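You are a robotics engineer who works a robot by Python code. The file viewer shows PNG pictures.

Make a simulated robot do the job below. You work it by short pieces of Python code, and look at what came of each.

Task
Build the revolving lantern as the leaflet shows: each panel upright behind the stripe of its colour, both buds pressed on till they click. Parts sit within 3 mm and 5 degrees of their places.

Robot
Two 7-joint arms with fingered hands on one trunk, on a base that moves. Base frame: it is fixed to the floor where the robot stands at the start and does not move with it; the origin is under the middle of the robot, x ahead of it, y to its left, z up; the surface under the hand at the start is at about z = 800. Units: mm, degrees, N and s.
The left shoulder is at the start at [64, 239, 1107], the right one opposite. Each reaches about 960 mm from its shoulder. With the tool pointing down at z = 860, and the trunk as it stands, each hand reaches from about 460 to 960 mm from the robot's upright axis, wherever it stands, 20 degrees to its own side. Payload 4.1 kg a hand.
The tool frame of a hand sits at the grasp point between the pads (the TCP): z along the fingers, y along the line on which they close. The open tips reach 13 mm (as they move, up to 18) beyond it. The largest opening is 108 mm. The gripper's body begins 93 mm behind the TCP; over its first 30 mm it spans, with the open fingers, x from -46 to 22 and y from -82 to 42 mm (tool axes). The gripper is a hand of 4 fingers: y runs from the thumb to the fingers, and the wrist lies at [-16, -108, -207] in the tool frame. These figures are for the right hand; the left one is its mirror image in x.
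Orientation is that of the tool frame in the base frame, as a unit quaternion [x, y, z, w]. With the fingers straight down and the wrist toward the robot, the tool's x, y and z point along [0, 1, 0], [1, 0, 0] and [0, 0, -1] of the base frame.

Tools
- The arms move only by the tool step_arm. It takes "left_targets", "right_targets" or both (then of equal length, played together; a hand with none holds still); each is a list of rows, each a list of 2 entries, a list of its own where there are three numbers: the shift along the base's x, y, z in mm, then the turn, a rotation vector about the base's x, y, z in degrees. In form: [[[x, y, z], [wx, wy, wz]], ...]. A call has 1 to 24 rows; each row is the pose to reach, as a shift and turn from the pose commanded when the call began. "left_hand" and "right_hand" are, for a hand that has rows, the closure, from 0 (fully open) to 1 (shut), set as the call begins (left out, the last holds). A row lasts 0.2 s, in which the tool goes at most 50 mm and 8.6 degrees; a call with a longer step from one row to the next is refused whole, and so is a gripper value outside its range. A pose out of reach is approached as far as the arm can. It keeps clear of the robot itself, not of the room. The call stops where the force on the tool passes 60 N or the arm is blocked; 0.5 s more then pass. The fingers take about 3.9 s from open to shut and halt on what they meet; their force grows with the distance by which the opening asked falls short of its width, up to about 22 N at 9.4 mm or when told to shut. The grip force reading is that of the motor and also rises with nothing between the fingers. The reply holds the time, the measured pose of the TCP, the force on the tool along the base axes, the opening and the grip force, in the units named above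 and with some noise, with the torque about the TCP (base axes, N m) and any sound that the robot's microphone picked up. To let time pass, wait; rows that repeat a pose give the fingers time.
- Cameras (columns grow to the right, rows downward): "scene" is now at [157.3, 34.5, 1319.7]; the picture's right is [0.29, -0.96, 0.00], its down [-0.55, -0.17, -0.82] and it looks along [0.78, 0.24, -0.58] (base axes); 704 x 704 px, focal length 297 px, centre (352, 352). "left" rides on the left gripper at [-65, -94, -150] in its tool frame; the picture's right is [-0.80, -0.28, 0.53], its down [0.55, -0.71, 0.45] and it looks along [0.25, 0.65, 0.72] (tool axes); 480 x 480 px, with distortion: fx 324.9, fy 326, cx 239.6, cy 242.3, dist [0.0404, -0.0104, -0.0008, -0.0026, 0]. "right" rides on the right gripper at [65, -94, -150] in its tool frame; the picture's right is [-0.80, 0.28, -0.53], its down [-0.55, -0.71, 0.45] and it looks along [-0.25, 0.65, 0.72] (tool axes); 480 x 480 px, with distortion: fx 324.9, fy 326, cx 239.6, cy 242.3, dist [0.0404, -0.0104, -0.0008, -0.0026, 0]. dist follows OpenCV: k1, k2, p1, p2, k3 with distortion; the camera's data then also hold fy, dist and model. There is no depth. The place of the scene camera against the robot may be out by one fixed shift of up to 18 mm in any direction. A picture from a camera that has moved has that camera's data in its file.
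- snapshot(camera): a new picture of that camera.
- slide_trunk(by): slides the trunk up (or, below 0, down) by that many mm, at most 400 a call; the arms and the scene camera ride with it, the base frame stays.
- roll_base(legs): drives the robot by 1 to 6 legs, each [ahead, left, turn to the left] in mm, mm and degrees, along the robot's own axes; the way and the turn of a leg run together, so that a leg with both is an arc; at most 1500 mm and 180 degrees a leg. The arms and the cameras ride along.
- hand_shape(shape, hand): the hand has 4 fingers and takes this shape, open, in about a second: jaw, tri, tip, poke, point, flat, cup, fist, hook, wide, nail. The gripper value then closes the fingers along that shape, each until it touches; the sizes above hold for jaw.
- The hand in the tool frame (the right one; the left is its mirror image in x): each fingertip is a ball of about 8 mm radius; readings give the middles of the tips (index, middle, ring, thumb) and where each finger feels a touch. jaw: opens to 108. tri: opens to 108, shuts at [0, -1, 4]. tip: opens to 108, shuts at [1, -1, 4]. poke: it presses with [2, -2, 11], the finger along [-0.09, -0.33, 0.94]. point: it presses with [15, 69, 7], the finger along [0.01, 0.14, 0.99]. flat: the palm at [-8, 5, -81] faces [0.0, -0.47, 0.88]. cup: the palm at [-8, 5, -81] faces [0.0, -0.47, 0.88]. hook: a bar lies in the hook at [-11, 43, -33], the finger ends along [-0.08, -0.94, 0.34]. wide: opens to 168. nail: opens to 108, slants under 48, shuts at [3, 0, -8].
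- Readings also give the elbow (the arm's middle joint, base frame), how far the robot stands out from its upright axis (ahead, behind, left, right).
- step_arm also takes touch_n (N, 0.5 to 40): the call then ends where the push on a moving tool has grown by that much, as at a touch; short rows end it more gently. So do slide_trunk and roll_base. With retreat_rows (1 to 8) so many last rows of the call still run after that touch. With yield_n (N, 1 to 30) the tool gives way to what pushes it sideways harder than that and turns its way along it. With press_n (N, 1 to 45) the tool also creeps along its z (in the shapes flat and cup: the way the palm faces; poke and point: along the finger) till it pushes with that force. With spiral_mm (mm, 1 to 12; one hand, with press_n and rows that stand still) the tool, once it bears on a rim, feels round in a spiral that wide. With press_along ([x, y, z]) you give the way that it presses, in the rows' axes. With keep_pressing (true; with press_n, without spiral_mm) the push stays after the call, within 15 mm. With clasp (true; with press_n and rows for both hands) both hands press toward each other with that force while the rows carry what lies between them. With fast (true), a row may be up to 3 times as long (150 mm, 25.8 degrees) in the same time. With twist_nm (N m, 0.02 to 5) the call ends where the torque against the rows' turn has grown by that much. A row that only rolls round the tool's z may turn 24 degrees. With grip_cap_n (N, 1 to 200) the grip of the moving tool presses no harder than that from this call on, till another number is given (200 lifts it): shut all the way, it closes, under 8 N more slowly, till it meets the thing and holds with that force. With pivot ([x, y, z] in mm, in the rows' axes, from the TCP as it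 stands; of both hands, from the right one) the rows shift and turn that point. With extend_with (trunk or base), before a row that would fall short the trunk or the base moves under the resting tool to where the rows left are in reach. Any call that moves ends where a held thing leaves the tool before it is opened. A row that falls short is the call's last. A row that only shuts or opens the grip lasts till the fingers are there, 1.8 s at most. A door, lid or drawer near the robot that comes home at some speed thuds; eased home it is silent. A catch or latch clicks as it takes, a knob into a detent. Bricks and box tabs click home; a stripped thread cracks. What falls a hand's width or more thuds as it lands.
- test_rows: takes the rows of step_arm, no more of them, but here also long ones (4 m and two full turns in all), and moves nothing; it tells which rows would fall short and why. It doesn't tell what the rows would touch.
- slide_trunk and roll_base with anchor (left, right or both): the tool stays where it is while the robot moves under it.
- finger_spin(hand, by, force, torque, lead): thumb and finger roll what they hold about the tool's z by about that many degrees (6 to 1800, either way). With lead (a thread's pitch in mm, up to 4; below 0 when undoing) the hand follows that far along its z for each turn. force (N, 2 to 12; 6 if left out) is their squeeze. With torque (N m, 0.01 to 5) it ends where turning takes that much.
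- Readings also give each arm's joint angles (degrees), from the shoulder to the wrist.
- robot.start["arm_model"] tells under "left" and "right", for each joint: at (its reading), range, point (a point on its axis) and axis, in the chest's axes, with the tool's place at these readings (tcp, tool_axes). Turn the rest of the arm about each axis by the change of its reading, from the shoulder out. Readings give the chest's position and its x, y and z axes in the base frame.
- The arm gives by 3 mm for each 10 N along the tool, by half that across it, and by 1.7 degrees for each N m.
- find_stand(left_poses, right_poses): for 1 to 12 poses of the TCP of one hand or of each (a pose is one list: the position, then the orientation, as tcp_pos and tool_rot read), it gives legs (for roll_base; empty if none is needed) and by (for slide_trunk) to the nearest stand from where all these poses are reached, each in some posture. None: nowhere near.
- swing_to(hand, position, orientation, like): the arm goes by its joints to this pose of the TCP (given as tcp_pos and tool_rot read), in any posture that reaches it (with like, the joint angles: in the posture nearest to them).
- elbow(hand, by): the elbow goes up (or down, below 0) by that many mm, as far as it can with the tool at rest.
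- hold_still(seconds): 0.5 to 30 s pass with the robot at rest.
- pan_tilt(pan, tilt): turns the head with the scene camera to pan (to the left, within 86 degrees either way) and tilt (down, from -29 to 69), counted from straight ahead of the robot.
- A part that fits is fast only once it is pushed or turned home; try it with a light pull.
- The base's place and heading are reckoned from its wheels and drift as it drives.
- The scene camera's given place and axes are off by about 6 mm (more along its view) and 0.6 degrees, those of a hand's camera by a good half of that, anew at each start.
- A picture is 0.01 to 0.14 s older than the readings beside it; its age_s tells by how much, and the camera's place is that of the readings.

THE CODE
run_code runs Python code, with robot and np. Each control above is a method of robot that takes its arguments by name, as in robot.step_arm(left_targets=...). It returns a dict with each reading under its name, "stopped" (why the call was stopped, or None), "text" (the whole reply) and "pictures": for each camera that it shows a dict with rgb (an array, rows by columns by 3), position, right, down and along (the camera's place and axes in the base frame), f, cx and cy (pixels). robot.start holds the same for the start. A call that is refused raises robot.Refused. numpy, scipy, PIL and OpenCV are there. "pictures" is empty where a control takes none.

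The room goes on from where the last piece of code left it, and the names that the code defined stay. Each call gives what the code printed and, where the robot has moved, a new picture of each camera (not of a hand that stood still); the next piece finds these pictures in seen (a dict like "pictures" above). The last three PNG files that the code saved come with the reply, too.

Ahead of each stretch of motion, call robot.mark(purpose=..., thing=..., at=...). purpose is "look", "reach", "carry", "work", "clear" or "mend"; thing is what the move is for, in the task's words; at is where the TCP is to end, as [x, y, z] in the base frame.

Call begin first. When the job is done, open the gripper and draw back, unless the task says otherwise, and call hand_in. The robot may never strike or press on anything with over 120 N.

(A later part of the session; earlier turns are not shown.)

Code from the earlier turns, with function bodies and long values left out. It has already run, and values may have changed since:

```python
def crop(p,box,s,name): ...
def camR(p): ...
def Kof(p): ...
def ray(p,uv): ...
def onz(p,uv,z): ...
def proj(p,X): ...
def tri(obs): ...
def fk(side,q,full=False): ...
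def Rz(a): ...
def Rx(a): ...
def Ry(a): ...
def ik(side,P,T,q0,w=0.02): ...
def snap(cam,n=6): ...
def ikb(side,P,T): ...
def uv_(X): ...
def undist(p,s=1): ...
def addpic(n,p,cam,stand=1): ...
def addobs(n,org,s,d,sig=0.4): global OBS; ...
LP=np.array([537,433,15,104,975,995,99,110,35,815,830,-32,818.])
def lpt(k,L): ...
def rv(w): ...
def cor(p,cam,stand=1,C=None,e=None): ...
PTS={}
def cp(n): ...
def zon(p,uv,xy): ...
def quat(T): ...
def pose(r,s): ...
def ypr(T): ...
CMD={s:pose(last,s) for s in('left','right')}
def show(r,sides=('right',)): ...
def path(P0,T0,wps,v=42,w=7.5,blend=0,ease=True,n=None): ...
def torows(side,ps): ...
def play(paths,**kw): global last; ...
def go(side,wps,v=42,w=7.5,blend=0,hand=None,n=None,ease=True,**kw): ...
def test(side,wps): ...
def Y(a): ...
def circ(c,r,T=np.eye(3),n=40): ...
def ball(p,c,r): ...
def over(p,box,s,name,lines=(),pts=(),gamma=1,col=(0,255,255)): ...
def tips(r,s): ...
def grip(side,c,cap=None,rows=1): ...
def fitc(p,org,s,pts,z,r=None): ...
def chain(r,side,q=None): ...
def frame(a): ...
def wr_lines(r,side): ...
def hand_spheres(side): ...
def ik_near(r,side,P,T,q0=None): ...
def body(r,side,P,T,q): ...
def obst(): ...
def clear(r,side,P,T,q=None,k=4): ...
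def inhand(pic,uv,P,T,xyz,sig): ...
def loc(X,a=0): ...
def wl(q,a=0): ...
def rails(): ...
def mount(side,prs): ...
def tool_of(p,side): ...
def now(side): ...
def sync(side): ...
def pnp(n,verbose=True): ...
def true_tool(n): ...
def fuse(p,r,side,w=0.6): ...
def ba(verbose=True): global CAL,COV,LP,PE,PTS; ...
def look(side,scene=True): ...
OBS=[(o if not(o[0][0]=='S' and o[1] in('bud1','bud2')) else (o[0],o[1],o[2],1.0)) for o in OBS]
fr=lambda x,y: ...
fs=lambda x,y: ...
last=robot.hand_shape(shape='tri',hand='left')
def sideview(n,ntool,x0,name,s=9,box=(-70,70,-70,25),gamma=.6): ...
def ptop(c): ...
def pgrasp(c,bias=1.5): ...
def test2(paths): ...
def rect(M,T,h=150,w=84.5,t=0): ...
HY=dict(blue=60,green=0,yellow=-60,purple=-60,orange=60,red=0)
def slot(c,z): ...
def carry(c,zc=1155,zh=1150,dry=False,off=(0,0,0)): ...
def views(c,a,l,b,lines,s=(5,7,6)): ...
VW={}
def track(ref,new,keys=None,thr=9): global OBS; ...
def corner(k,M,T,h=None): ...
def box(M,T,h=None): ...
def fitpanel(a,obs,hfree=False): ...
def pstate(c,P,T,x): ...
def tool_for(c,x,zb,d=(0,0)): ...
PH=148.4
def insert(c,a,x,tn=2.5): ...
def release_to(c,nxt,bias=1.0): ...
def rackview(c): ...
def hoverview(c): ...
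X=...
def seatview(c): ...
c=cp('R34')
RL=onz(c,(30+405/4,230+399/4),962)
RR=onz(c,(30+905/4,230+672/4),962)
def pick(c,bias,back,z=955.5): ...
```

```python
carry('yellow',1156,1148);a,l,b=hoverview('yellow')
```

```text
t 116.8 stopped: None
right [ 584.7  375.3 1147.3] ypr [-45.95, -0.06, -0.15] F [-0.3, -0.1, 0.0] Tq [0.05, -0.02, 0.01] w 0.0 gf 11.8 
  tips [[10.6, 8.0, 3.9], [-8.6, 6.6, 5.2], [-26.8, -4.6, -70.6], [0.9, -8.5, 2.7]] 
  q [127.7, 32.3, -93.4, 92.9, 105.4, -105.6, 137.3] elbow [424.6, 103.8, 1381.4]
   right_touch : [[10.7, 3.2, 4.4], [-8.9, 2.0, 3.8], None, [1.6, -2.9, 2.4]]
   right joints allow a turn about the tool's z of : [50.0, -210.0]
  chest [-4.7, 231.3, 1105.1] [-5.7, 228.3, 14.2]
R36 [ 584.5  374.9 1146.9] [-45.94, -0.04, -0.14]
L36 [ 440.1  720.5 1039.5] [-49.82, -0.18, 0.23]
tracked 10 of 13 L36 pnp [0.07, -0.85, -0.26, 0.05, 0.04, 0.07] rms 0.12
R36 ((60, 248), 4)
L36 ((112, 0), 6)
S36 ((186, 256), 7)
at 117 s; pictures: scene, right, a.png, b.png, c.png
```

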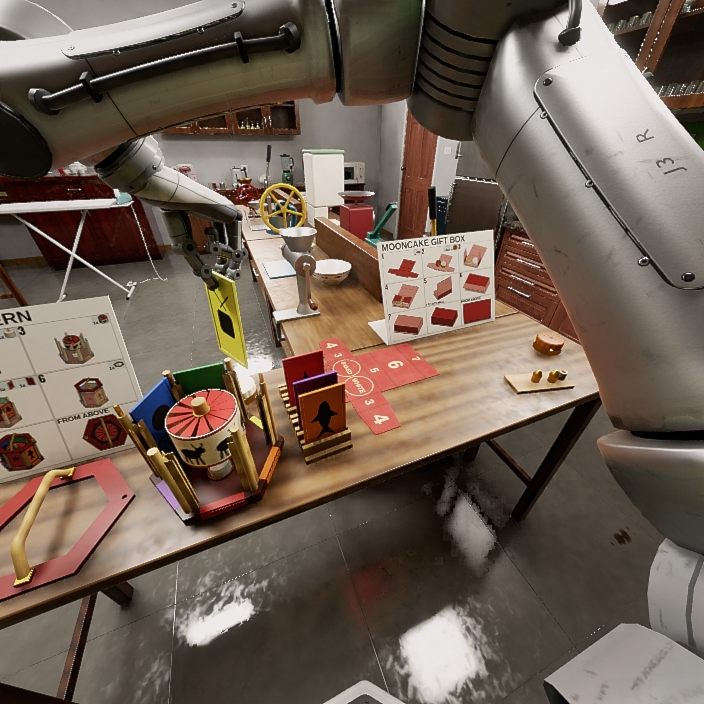

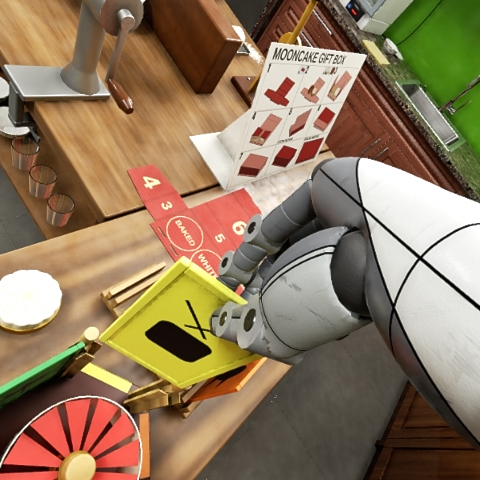

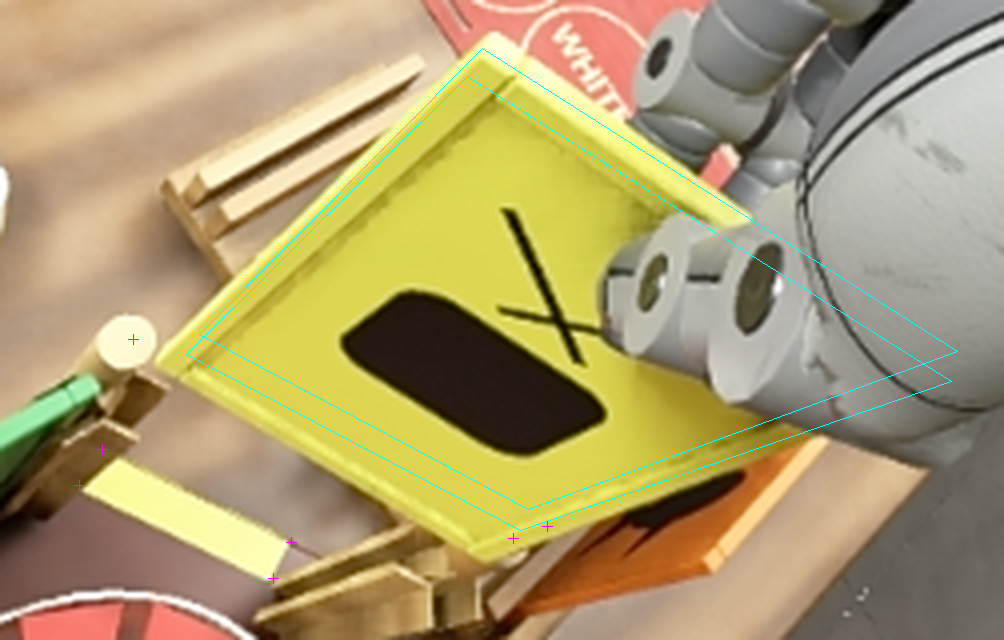

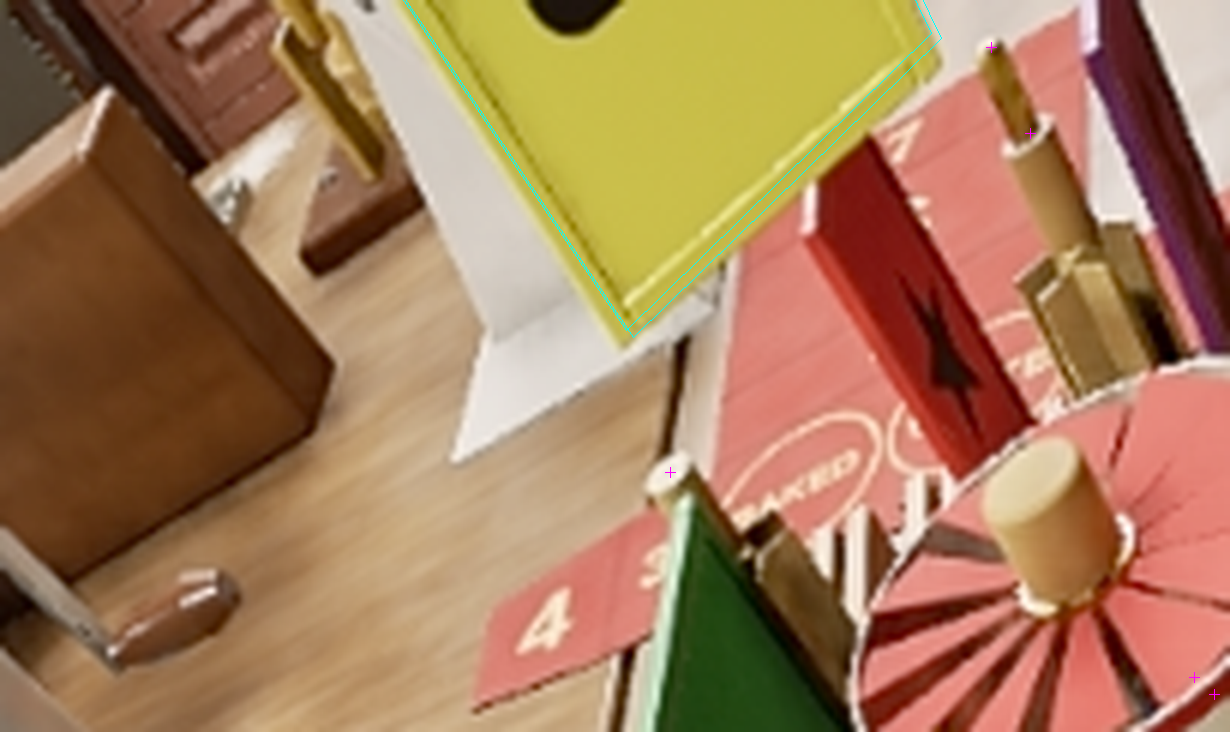

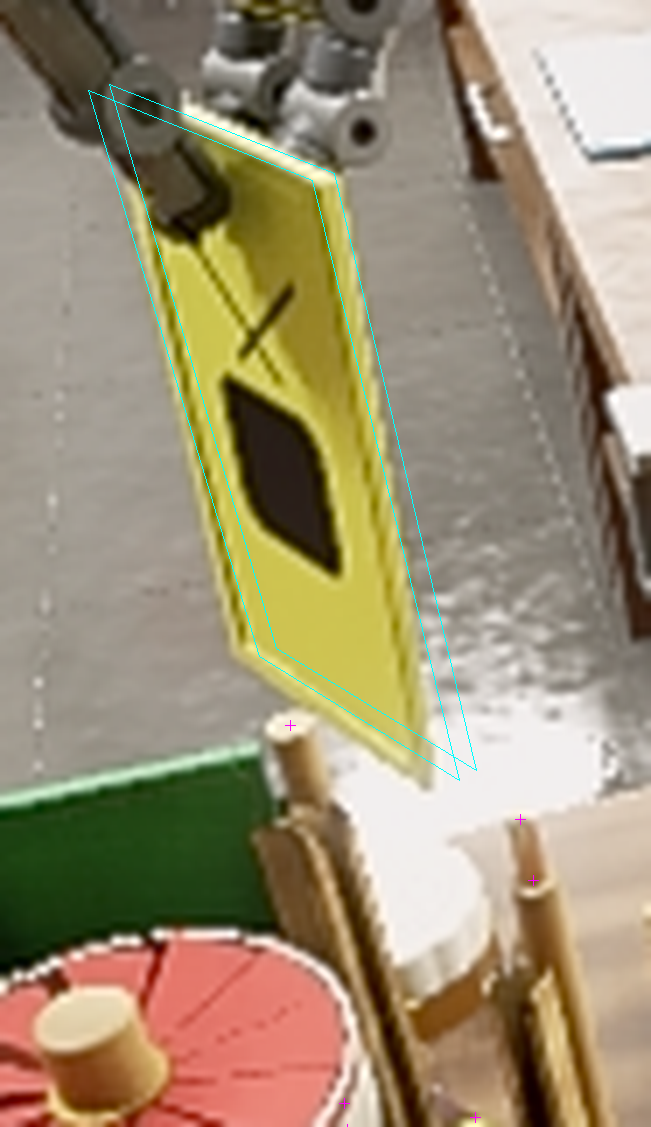

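```python
addobs('R36',*VW['R36'],{'P330':(128,342),'yellow_o-':(288,544),'yellow_i-':(270,581)});pnp('R36')
addobs('S36',*VW['S36'],{'P330':(290,726),'P270':(535,884)});pnp('S36')
def fitshow(c,i,obs):
    global X
    X=fitpanel('R%d'%i,{k+str(i):v for k,v in obs.items()});P,T=true_tool('R%d'%i);pstate(c,P,T,X)
    keep=dict(VW);views(c,'R%d'%i,'L%d'%i,'S%d'%i,box(P+T@X[:3],T@rv(X[3:6]),X[6]));VW.update(keep)
fitshow('yellow',36,{'R':{'+-b':(156,364),'--b':(483,562),'++t':(494,30),'+-t':(478,58)},'L':{'+-b':(622,350),'--b':(942,64)},'S':{'+-b':(237,661),'--b':(427,788),'-+t':(338,176)}})
```

```text
R36 pnp [0.04, -0.87, 0.14, -0.04, -0.01, -0.03] rms 0.08
S36 pnp [0.38, 0.12, 0.16, -0.01, -0.03, 0.0] rms 0.18
R36 +-b [-0.2  0.1]; R36 --b [ 0.8 -0.4]; R36 ++t [-0.1  0.2]; R36 +-t [ 0.  -0.3]; L36 +-b [-0.1 -0.1]; L36 --b [ 0.1 -0. ]; S36 +-b [-0.3 -0.8]; S36 --b [-0.6  0.9]; S36 -+t [-0.3  0.8]; 
in hand [0.13, 0.29, -8.01, 2.94, 1.6, 2.46, 148.49]
top [   0.3    1.4 1155.1] bottom [   4.2   -5.9 1006.9] rot [2.86, 1.45, 2.57]
R36 ((58, 243), 4)
L36 ((111, 0), 6)
S36 ((188, 255), 7)
at 117 s; pictures: a.png, b.png, c.png
```

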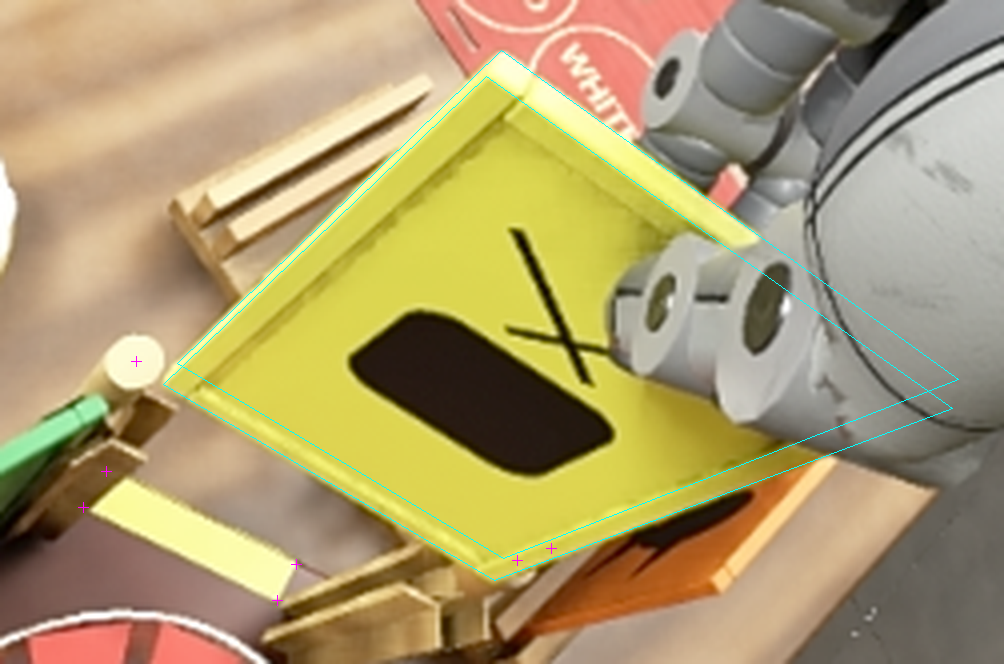

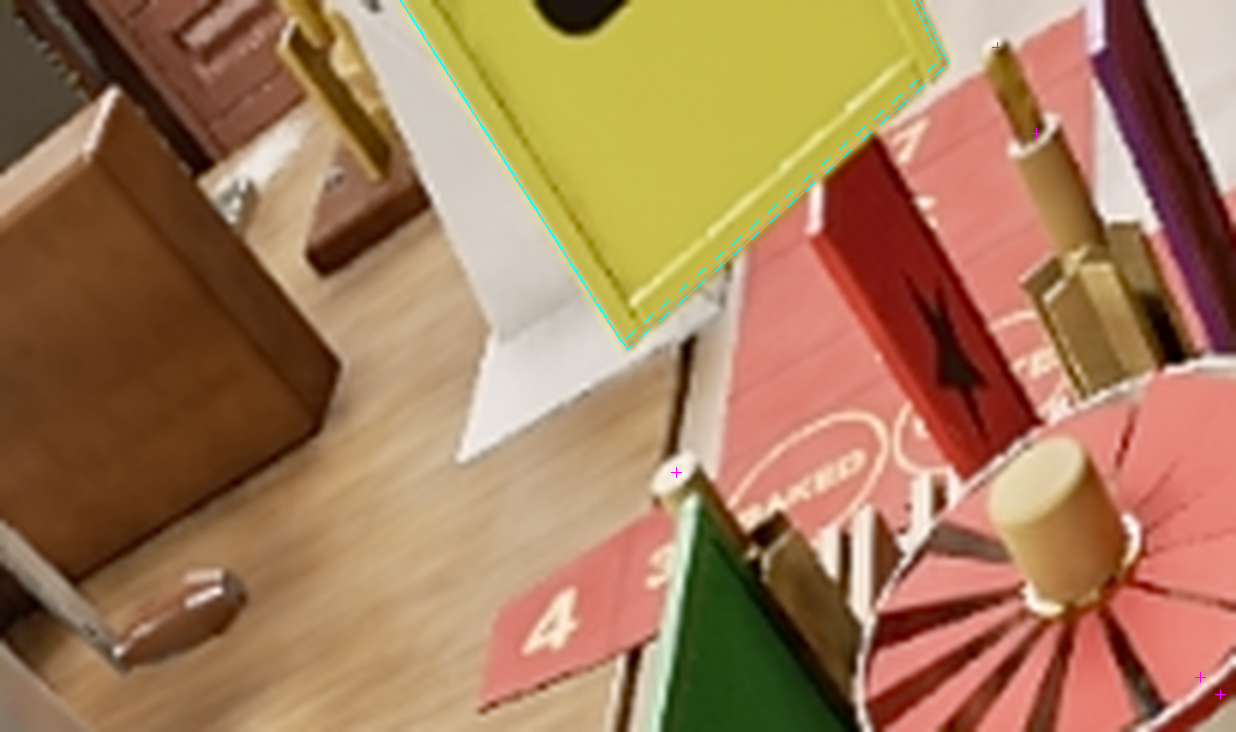

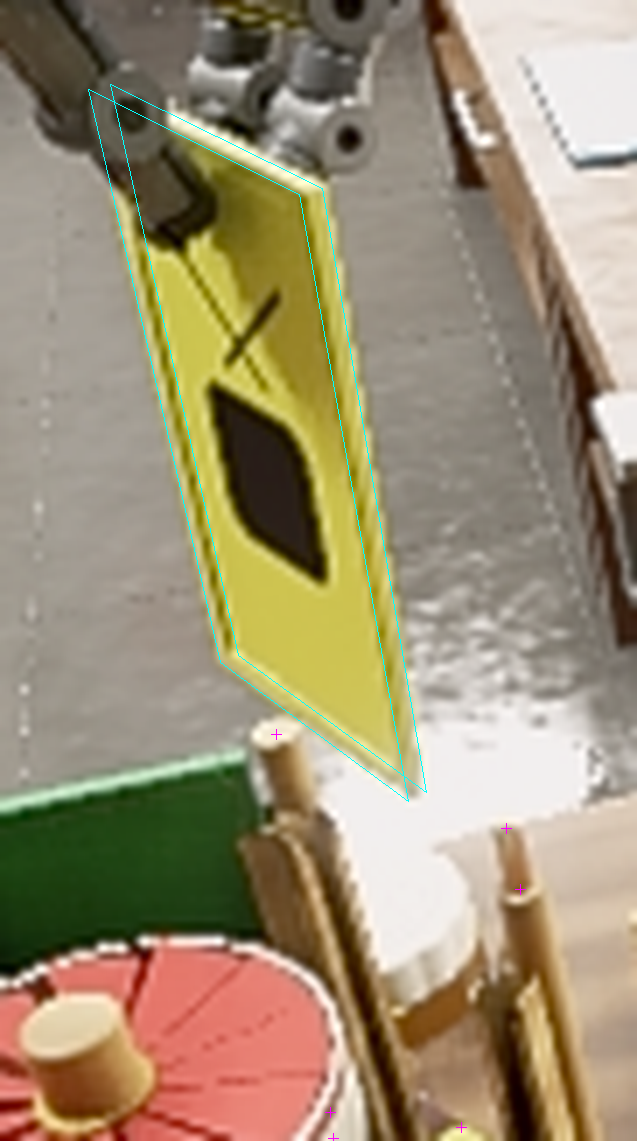

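```python
CMD['right']=true_tool('R36');test2({'right':[tool_for('yellow',X,z) for z in(985,960,900,820)]})
insert('yellow','R36',X);a,l,b=seatview('yellow')
```

```text
every row is in reach
t 118.1 stopped: None
right [ 582.3  374.5 1100.9] ypr [-43.4, -2.95, -1.27] F [-0.1, 0.4, 0.1] Tq [0.01, 0.0, 0.0] w 0.0 gf 12.1 
  tips [[10.6, 8.0, 3.9], [-8.6, 6.6, 5.2], [-26.8, -4.6, -70.6], [1.3, -8.6, 3.3]] 
  q [130.7, 29.6, -102.7, 97.1, 106.3, -97.2, 138.1] elbow [413.1, 122.1, 1387.5]
   right_touch : [[10.2, 4.1, 4.5], [-9.0, 1.5, 3.9], None, [1.3, -2.4, 4.3]]
   right joints allow a turn about the tool's z of : [60.0, -220.0]
  chest [-4.8, 231.5, 1104.6] [-5.6, 228.3, 14.2]
top [  -0.7   -1.  1108.9] bottom [  0.3  -0.9 960.4] rot [-0.03, 0.4, 0.02]
t 124.8 stopped: stopped in row 14 (right hand): the force on the tool changed by as much as was asked; the commanded pose now lies on the row's line, as far along as the tool got
right [582.8 375.2 965.8] ypr [-43.4, -2.95, -1.27] F [0.6, 0.3, -0.2] Tq [0.01, -0.04, -0.03] w 0.0 gf 11.8 
  tips [[10.6, 8.0, 3.9], [-8.2, 6.5, 4.9], [-26.8, -4.6, -70.6], [1.3, -8.6, 3.3]] 
  q [121.4, 25.1, -107.8, 103.4, 98.2, -89.2, 149.8] elbow [447.2, 139.7, 1328.7]
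   right_touch : [[9.3, 2.9, 4.1], [-8.6, 2.1, 4.7], None, [0.7, -2.6, 3.8]]
   right joints allow a turn about the tool's z of : [50.0, -110.0]
   stopped in row 14 (right hand) : the force on the tool changed by as much as was asked; the commanded pose now lies on the row's line, as far along as the tool got
  chest [-4.8, 231.7, 1104.8] [-5.7, 228.3, 14.2]
top [  0.1  -1.1 973.8] bottom [  1.2  -1.  825.3] rot [-0.03, 0.4, 0.02]
R37 [582.4 374.9 966. ] [-43.45, -2.94, -1.3]
L37 [ 439.9  720.9 1039.4] [-49.81, -0.19, 0.22]
tracked 10 of 13 L37 pnp [-0.23, -1.34, -0.26, 0.09, 0.02, 0.12] rms 0.11
R37 ((87, 242), 5)
L37 ((218, 18), 8)
S37 ((215, 351), 10)
at 125 s; pictures: scene, right, a.png, b.png, c.png
```

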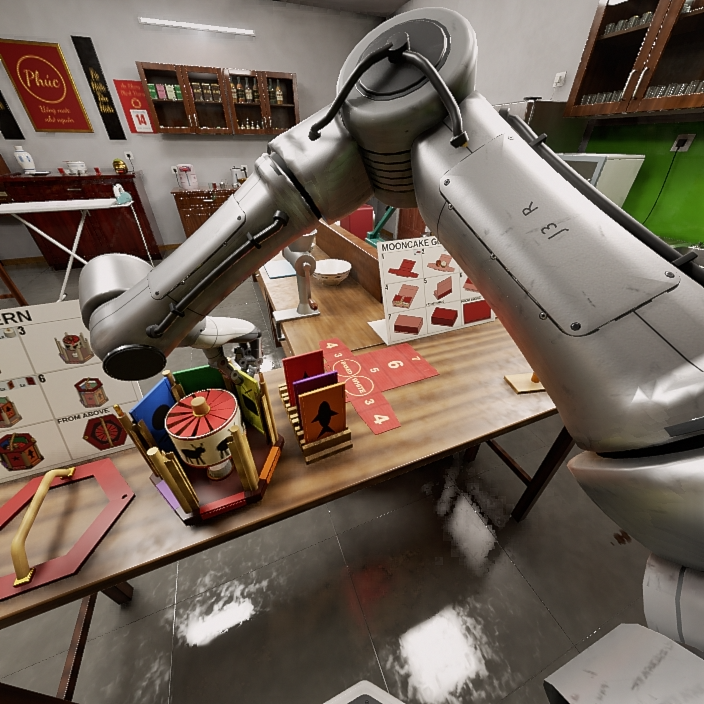

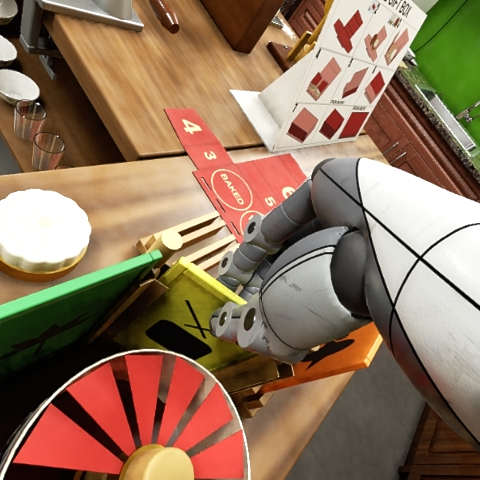

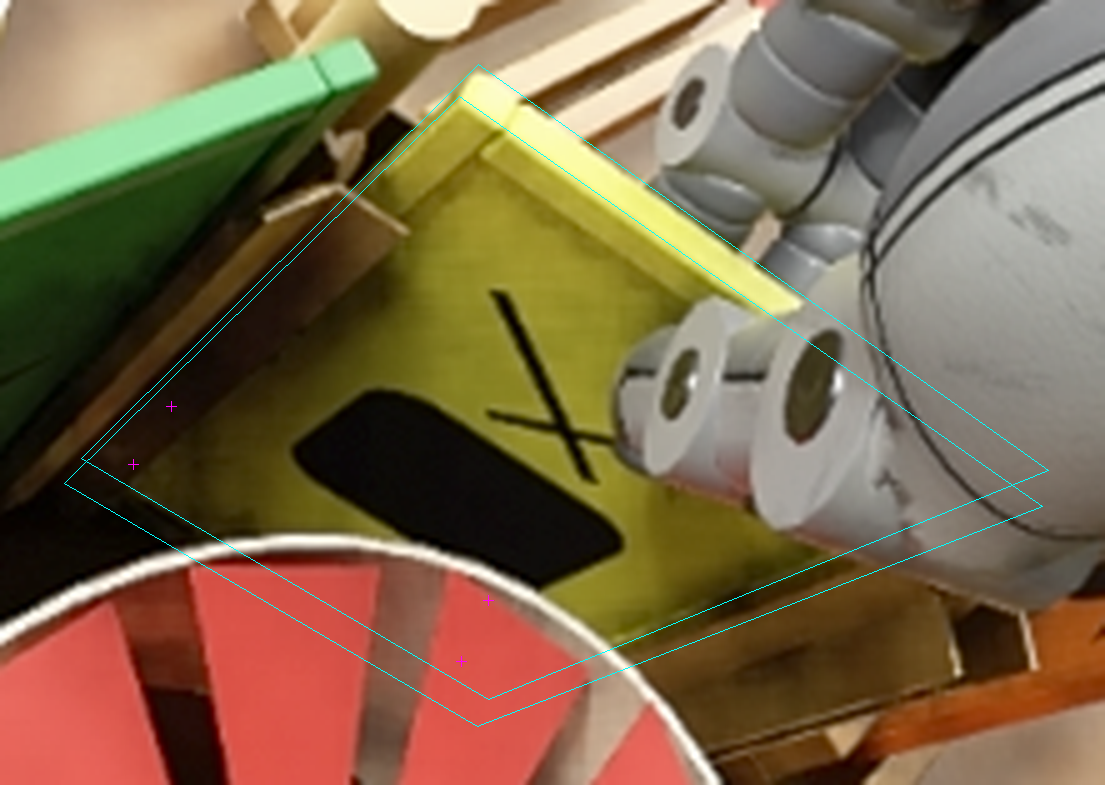

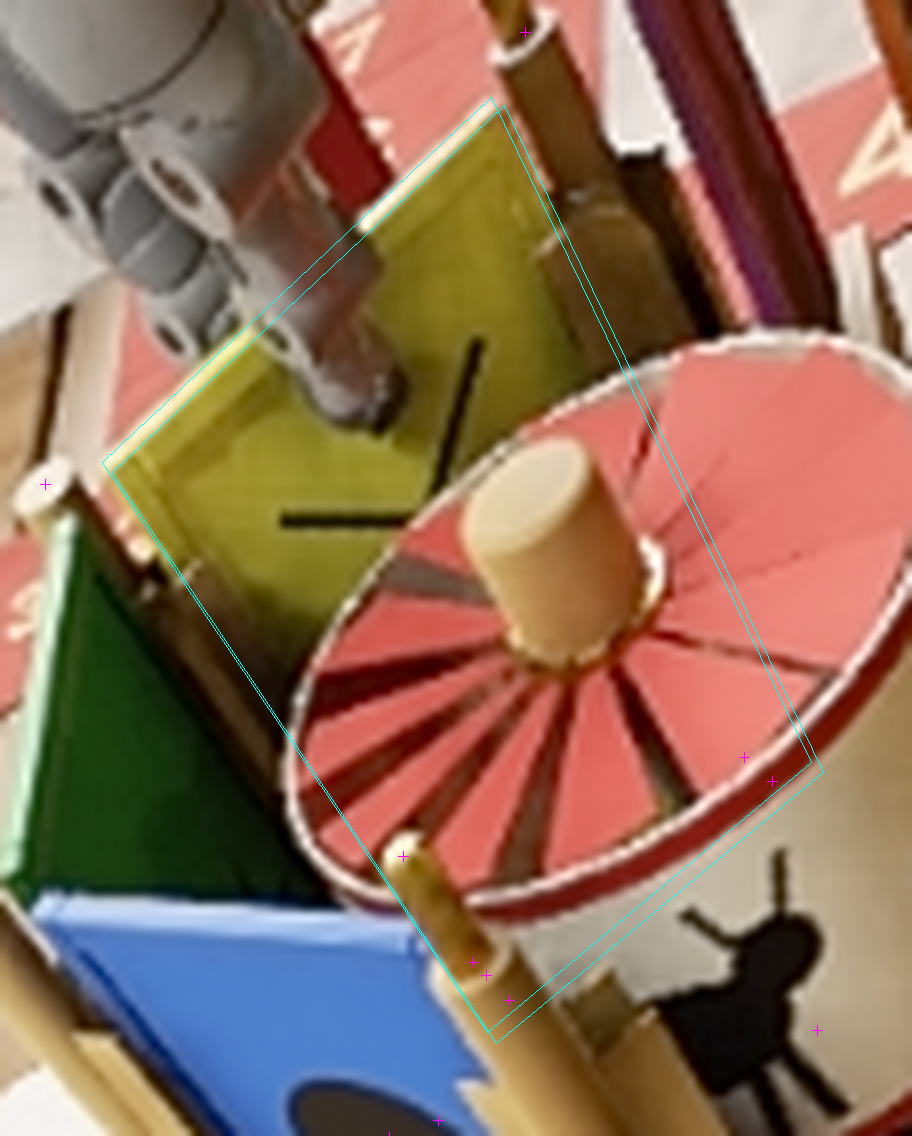

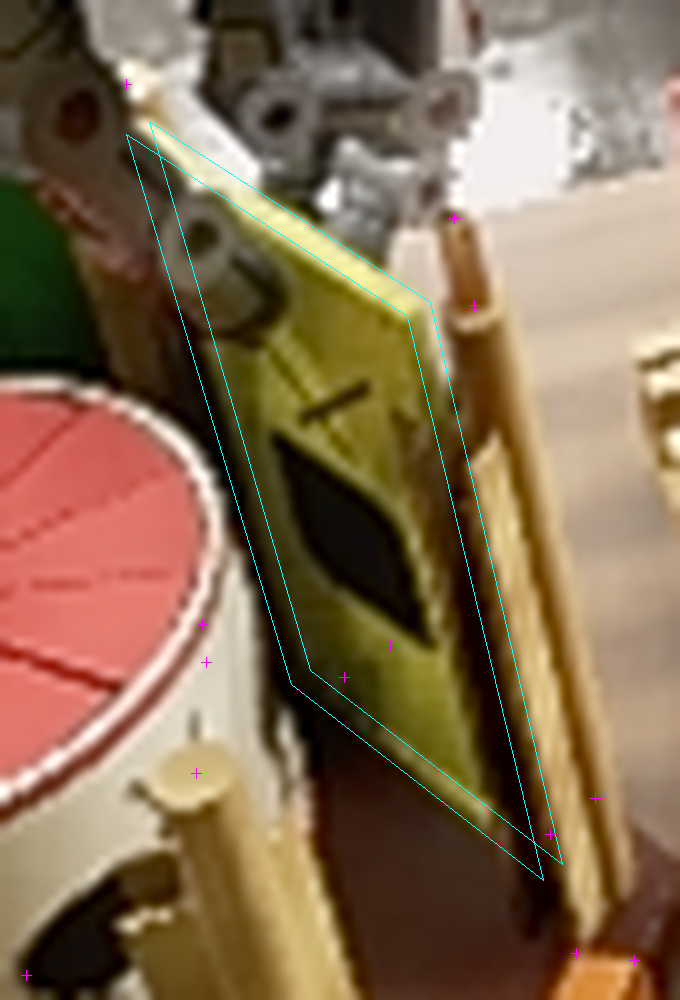

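```python
PTS['redL'],PTS['redR']=RL,RR;OBS=[o for o in OBS if o[1] not in('redL','redR')]
g,TG=pgrasp('purple',1.3);P,T=CMD['right'];test2({'right':[(P+[0,0,65],T),(g+[0,0,70],TG),(g,TG)]})
release_to('yellow','purple',1.3);a,l,b=rackview('purple')
```

```text
every row is in reach
t 126.2 stopped: None
right [582.7 374.8 965.7] ypr [-43.4, -2.95, -1.27] F [-0.3, -0.4, -0.3] Tq [-0.01, 0.03, 0.02] w 13.1 gf 0.0 
  tips [[10.3, 15.1, 4.1], [-8.9, 14.9, 3.2], [-27.3, -8.1, -61.2], [0.3, -15.5, 4.2]] 
  q [121.4, 25.1, -107.8, 103.5, 98.1, -89.2, 149.8] elbow [447.2, 139.7, 1328.7]
   left_mean force : [0.03, -0.13, 0.08]
   right_mean force : [0.22, 0.02, 0.11]
   right joints allow a turn about the tool's z of : [50.0, -110.0]
  chest [-4.8, 231.6, 1104.8] [-5.7, 228.3, 14.2]
t 129.2 stopped: None
right [566.9 244.5 985.2] ypr [17.09, -0.07, -0.09] F [0.1, 0.6, 0.0] Tq [-0.02, 0.02, 0.0] w 13.0 gf 0.1 
  tips [[10.3, 15.1, 4.1], [-8.9, 14.9, 3.2], [-27.5, -7.8, -60.4], [0.3, -15.5, 4.2]] 
  q [114.3, 65.0, -109.7, 137.8, 58.8, -62.5, 103.8] elbow [436.1, -123.6, 1311.8]
   right joints allow a turn about the tool's z of : [140.0, -50.0]
  chest [-5.5, 229.0, 1105.7] [-5.7, 228.3, 14.2]
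R38 [566.9 244.3 985.2] [17.07, -0.04, -0.12]
L38 [ 439.6  720.7 1039.8] [-49.81, -0.22, 0.3]
tracked 11 of 13 L38 pnp [-0.29, -0.63, -0.24, 0.02, 0.03, 0.09] rms 0.10
at 129 s; pictures: scene, right, a.png, b.png
```

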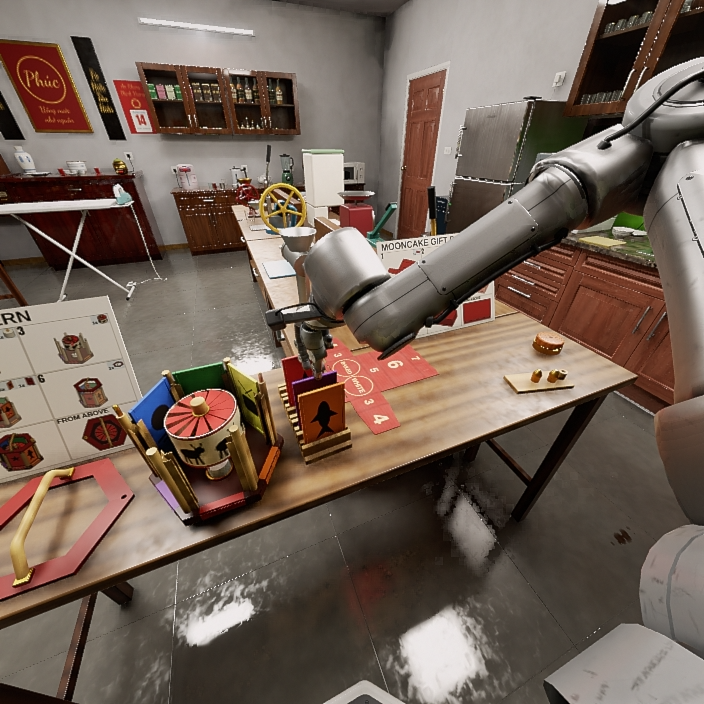

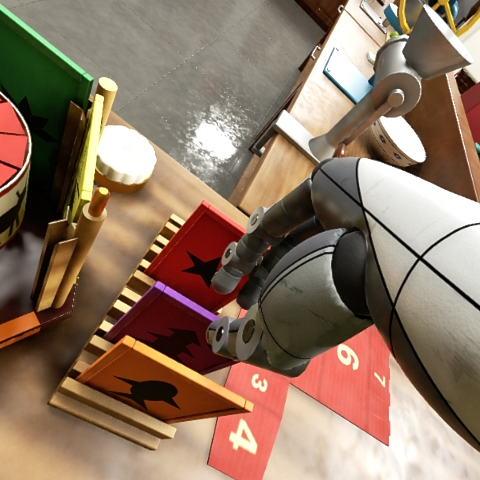

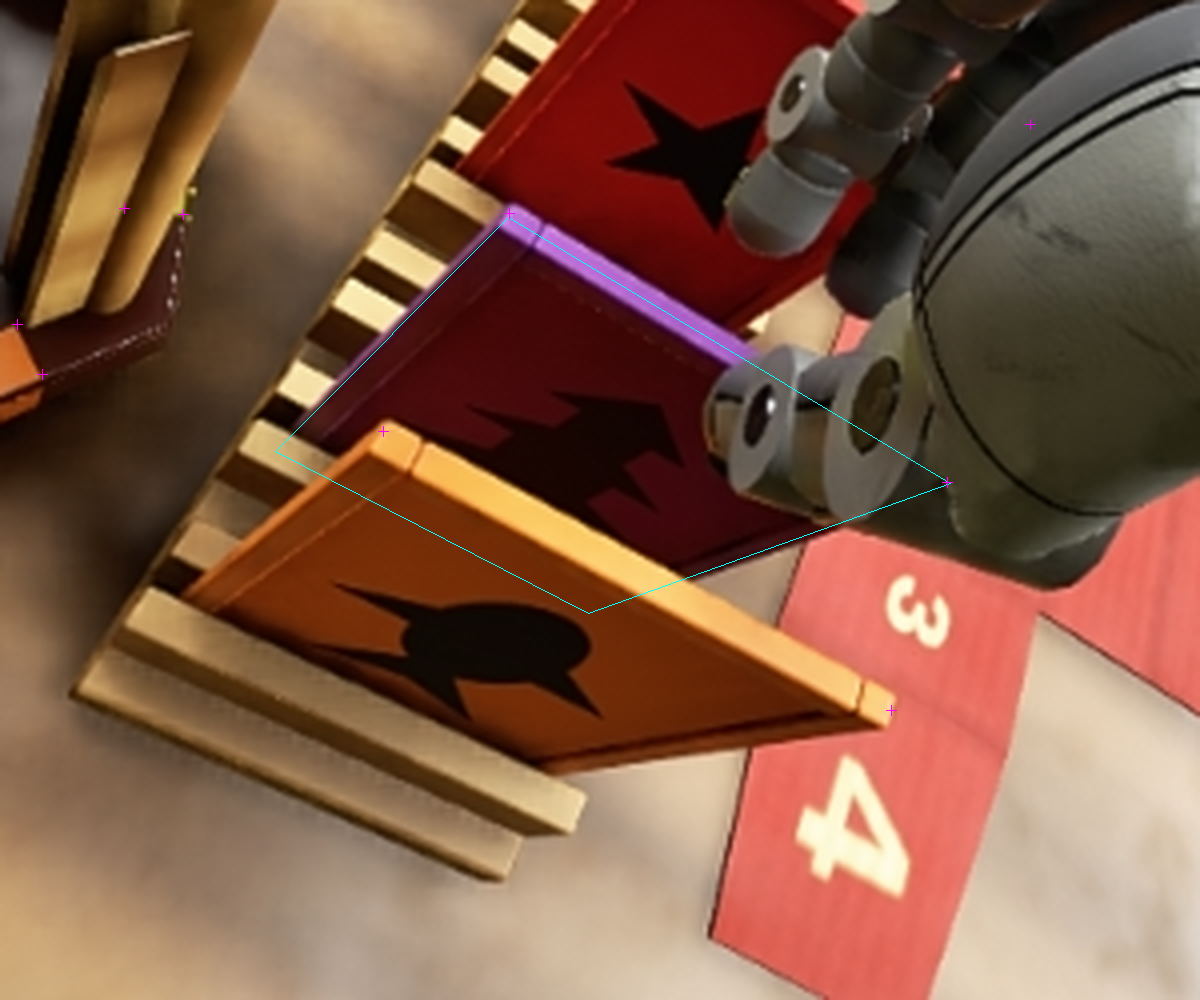

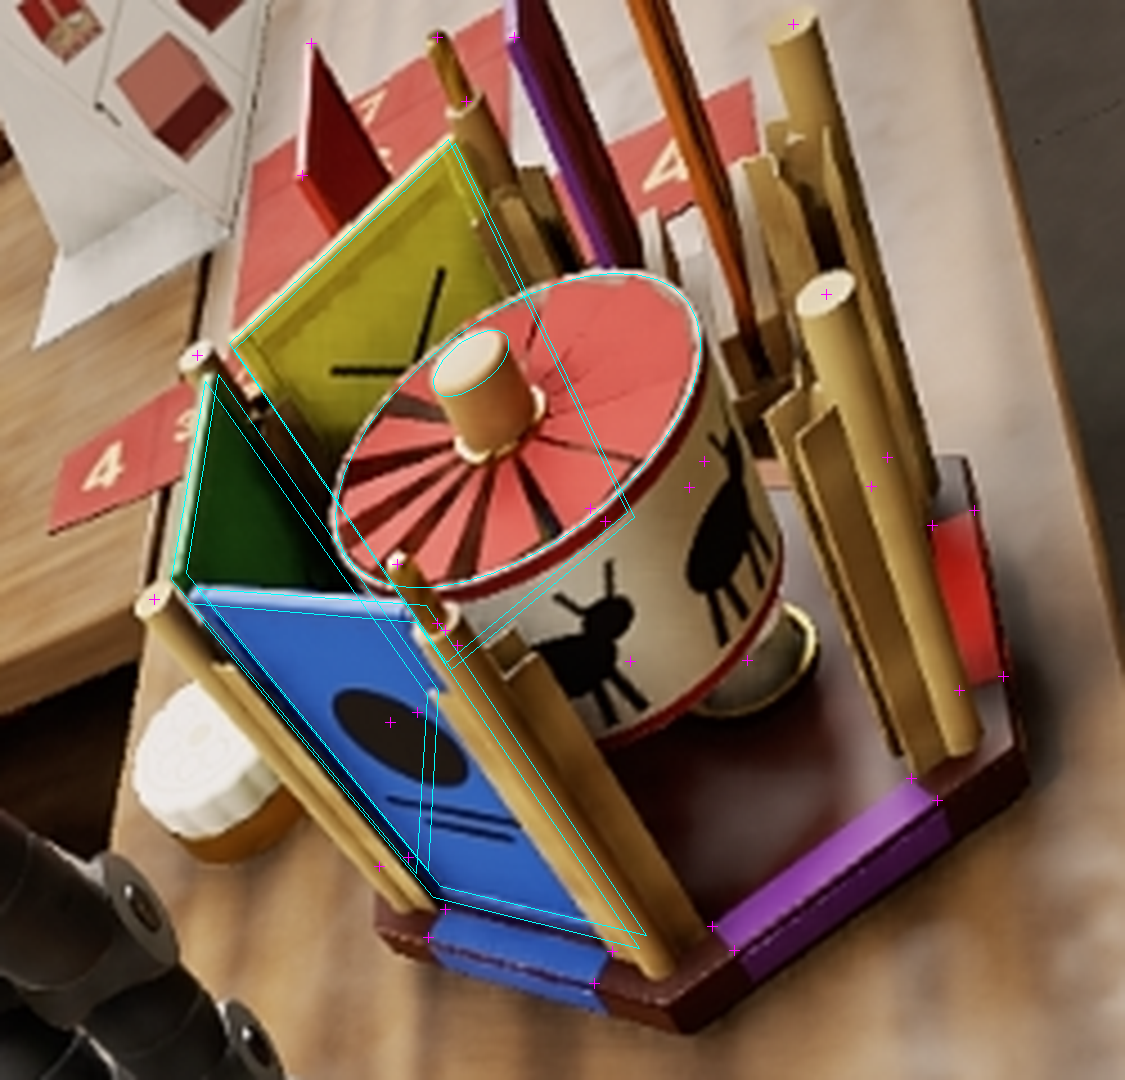

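```python
if pick('purple',1.0,-.5,954.5):
    carry('purple',1156,1148,dry=True)
    HY['purple']=120;carry('purple',1156,1148,dry=True);HY['purple']=-60
    for hy in(-60,120):
        for z in(1150,965):
            G,_=slot('purple',z);T=Y(LP[2]+hy);C=np.array(last['chest axes']).T
            q,e,mg=ikb('right',C.T@(G-last['chest position']),C.T@T)
            A=body(last,'right',G,T,q);B=body(last,'left',*pose(last,'left'),last['left_joint angles'])
            print(hy,z,q,round(mg),min((round(np.linalg.norm(a[1]-b[1])-a[2]-b[2]),a[0],b[0]) for a in A for b in B))
```

```text
t 130.4 stopped: None
right [567.8 244.1 954.9] ypr [16.99, -0.07, -0.09] F [0.1, 0.5, 0.5] Tq [-0.02, 0.02, 0.0] w 13.0 gf 0.1 
  tips [[10.3, 15.1, 4.1], [-8.9, 14.9, 3.2], [-27.5, -7.8, -60.4], [0.3, -15.5, 4.2]] 
  q [110.8, 63.5, -111.6, 137.7, 53.0, -62.3, 107.0] elbow [451.4, -117.6, 1297.2]
   right joints allow a turn about the tool's z of : [140.0, -50.0]
  chest [-5.3, 230.0, 1106.7] [-5.7, 228.3, 14.2]
t 132.3 stopped: None
right [567.6 244.  954.7] ypr [16.99, -0.09, 0.07] F [0.3, -0.6, -0.4] Tq [0.02, 0.0, 0.02] w 0.0 gf 12.0 
  tips [[9.6, 7.8, 5.2], [-8.6, 8.8, 4.1], [-27.2, -5.7, -70.1], [1.2, -7.9, 3.3]] 
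  q [110.7, 63.5, -111.5, 137.8, 52.9, -62.3, 107.0] elbow [453.1, -120.9, 1296.5]
   left_mean force : [-0.26, 0.02, -0.34]
   right_mean force : [-0.13, -0.19, 0.15]
   right_touch : [[9.8, 2.9, 4.5], [-8.6, 2.7, 3.6], None, [1.2, -2.3, 4.2]]
   right joints allow a turn about the tool's z of : [140.0, -50.0]
  chest [-5.2, 230.1, 1106.7] [-5.7, 228.3, 14.2]
held True
R39 [567.6 244.4 954. ] [17.01, -0.05, 0.02]
every row is in reach
every row is in reach
right fingertips at the last pose, as now bent (base frame): [[478.0, 498.0, 960.0], [465.0, 485.0, 961.0], [442.0, 483.0, 1035.0], [461.0, 504.0, 961.0]]
[[ 567.6  244.4  962.    17. ]
 [ 567.6  244.4  976.    17. ]
 [ 567.6  244.4  998.    17. ]
 [ 567.6  244.4 1017.    17. ]
 [ 567.6  244.4 1051.7   17. ]
 [ 567.6  244.4 1086.3   17. ]
 [ 567.6  244.4 1120.9   17. ]
 [ 564.6  251.8 1146.3   15.5]
 [ 554.3  277.2 1149.     8.8]
 [ 543.4  304.2 1149.9    2.1]
 [ 532.4  331.2 1150.8   -4.7]
 [ 521.5  358.2 1151.6  -11.4]
 [ 510.6  385.2 1152.5  -18.1]
 [ 499.6  412.2 1153.3  -24.9]
 [ 488.7  439.2 1154.2  -31.6]
 [ 477.7  466.1 1155.   -38.3]
 [ 467.7  491.  1153.   -45.1]
 [ 465.5  496.3 1148.   -45.9]]
Traceback (most recent call last):
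  File "code66", line 4, in <module>
    HY['purple']=120;carry('purple',1156,1148,dry=True);HY['purple']=-60
                     ~~~~~^^^^^^^^^^^^^^^^^^^^^^^^^^^^^
  File "code51", line 12, in carry
    if dry: test2({'right':ps});test('right',wps+[(np.r_[G[:2],965],TG)]);print(np.array([np.r_[p,ypr(t)[0]] for p,t in ps]));return
            ~~~~~^^^^^^^^^^^^^^
  File "code49", line 8, in test2
    def test2(paths): print(robot.test_rows(**{s+'_targets':torows(s,p) for s,p in paths.items()})['text'].split('\n')[0])
                            ~~~~~~~~~~~~~~~^^^^^^^^^^^^^^^^^^^^^^^^^^^^^^^^^^^^^^^^^^^^^^^^^^^^^^^
Refused: the rows must be a list of 1 to 24 entries
at 132 s; pictures: scene, right
```

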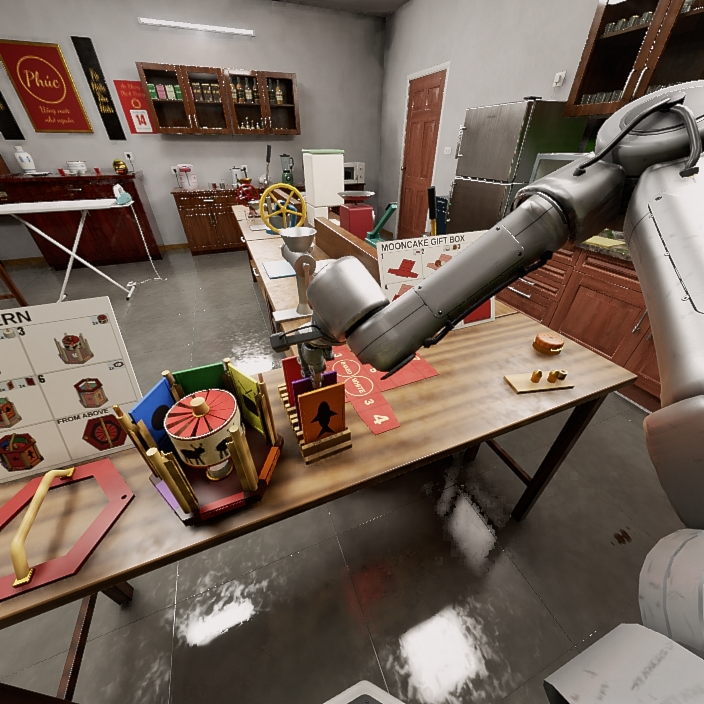

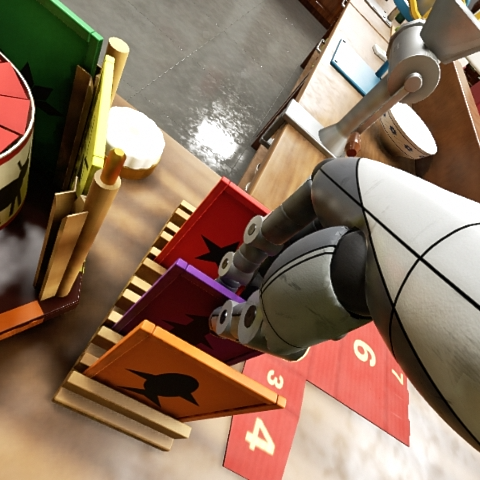

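```python
HY['purple']=-60;gaps=[]
for z in(1150,1050,1000,965):
    G,T=slot('purple',z);q=ik_near(last,'right',G,T,[125,15,-100,90,105,-98,150])
    A=body(last,'right',G,T,q);B=body(last,'left',*pose(last,'left'),last['left_joint angles']);Pl,Tl=pose(last,'left');B+=[('fing',Pl+Tl@[x,50,z_],15) for x in(-10,10,28) for z_ in(-10,-35,-60)]
    gaps.append(min((round(np.linalg.norm(a_[1]-b_[1])-a_[2]-b_[2]),a_[0],b_[0]) for a_ in A for b_ in B));print(z,q,gaps[-1])
if min(gaps)[0]>15:
    carry('purple',1156,1148);a,l,b=hoverview('purple')
```

```text
1150 [ 134.4   13.7  -87.7   80.8  114.7 -109.8  146. ] (122, 'cam', 'cap')
1050 [ 129.8   11.4  -93.1   89.1  112.6 -100.5  153.7] (84, 'cam', 'palm')
1000 [126.6   9.5 -95.4  91.5 110.  -97.1 157.3] (51, 'cam', 'fing')
965 [124.1   8.  -97.1  92.5 108.  -95.  159.6] (32, 'cam', 'fing')
t 136.9 stopped: None
right [ 466.   496.7 1148.5] ypr [-45.84, 0.32, 0.13] F [0.2, -0.1, -0.3] Tq [0.02, -0.02, -0.01] w 0.7 gf 12.3 
  tips [[9.0, 8.1, 3.1], [-10.9, 8.1, 4.5], [-27.6, -4.8, -71.7], [0.6, -8.4, 2.9]] 
  q [137.5, 14.2, -91.9, 81.6, 117.8, -105.7, 144.6] elbow [346.6, 217.4, 1394.4]
   right_touch : [[8.8, 2.7, 3.9], [-9.3, 1.4, 4.1], None, [1.0, -1.7, 3.0]]
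   right joints allow a turn about the tool's z of : [0.0, -230.0]
  chest [-4.6, 231.0, 1104.5] [-5.7, 228.3, 14.2]
R40 [ 466.2  496.9 1149. ] [-45.8, 0.31, 0.08]
L40 [ 439.9  720.8 1039.5] [-49.81, -0.19, 0.23]
tracked 11 of 13 L40 pnp [-0.59, -1.22, -0.21, 0.07, -0.01, 0.14] rms 0.15
R40 ((61, 248), 5)
L40 ((140, 0), 4)
S40 ((44, 293), 6)
at 137 s; pictures: scene, right, a.png, b.png, c.png
```

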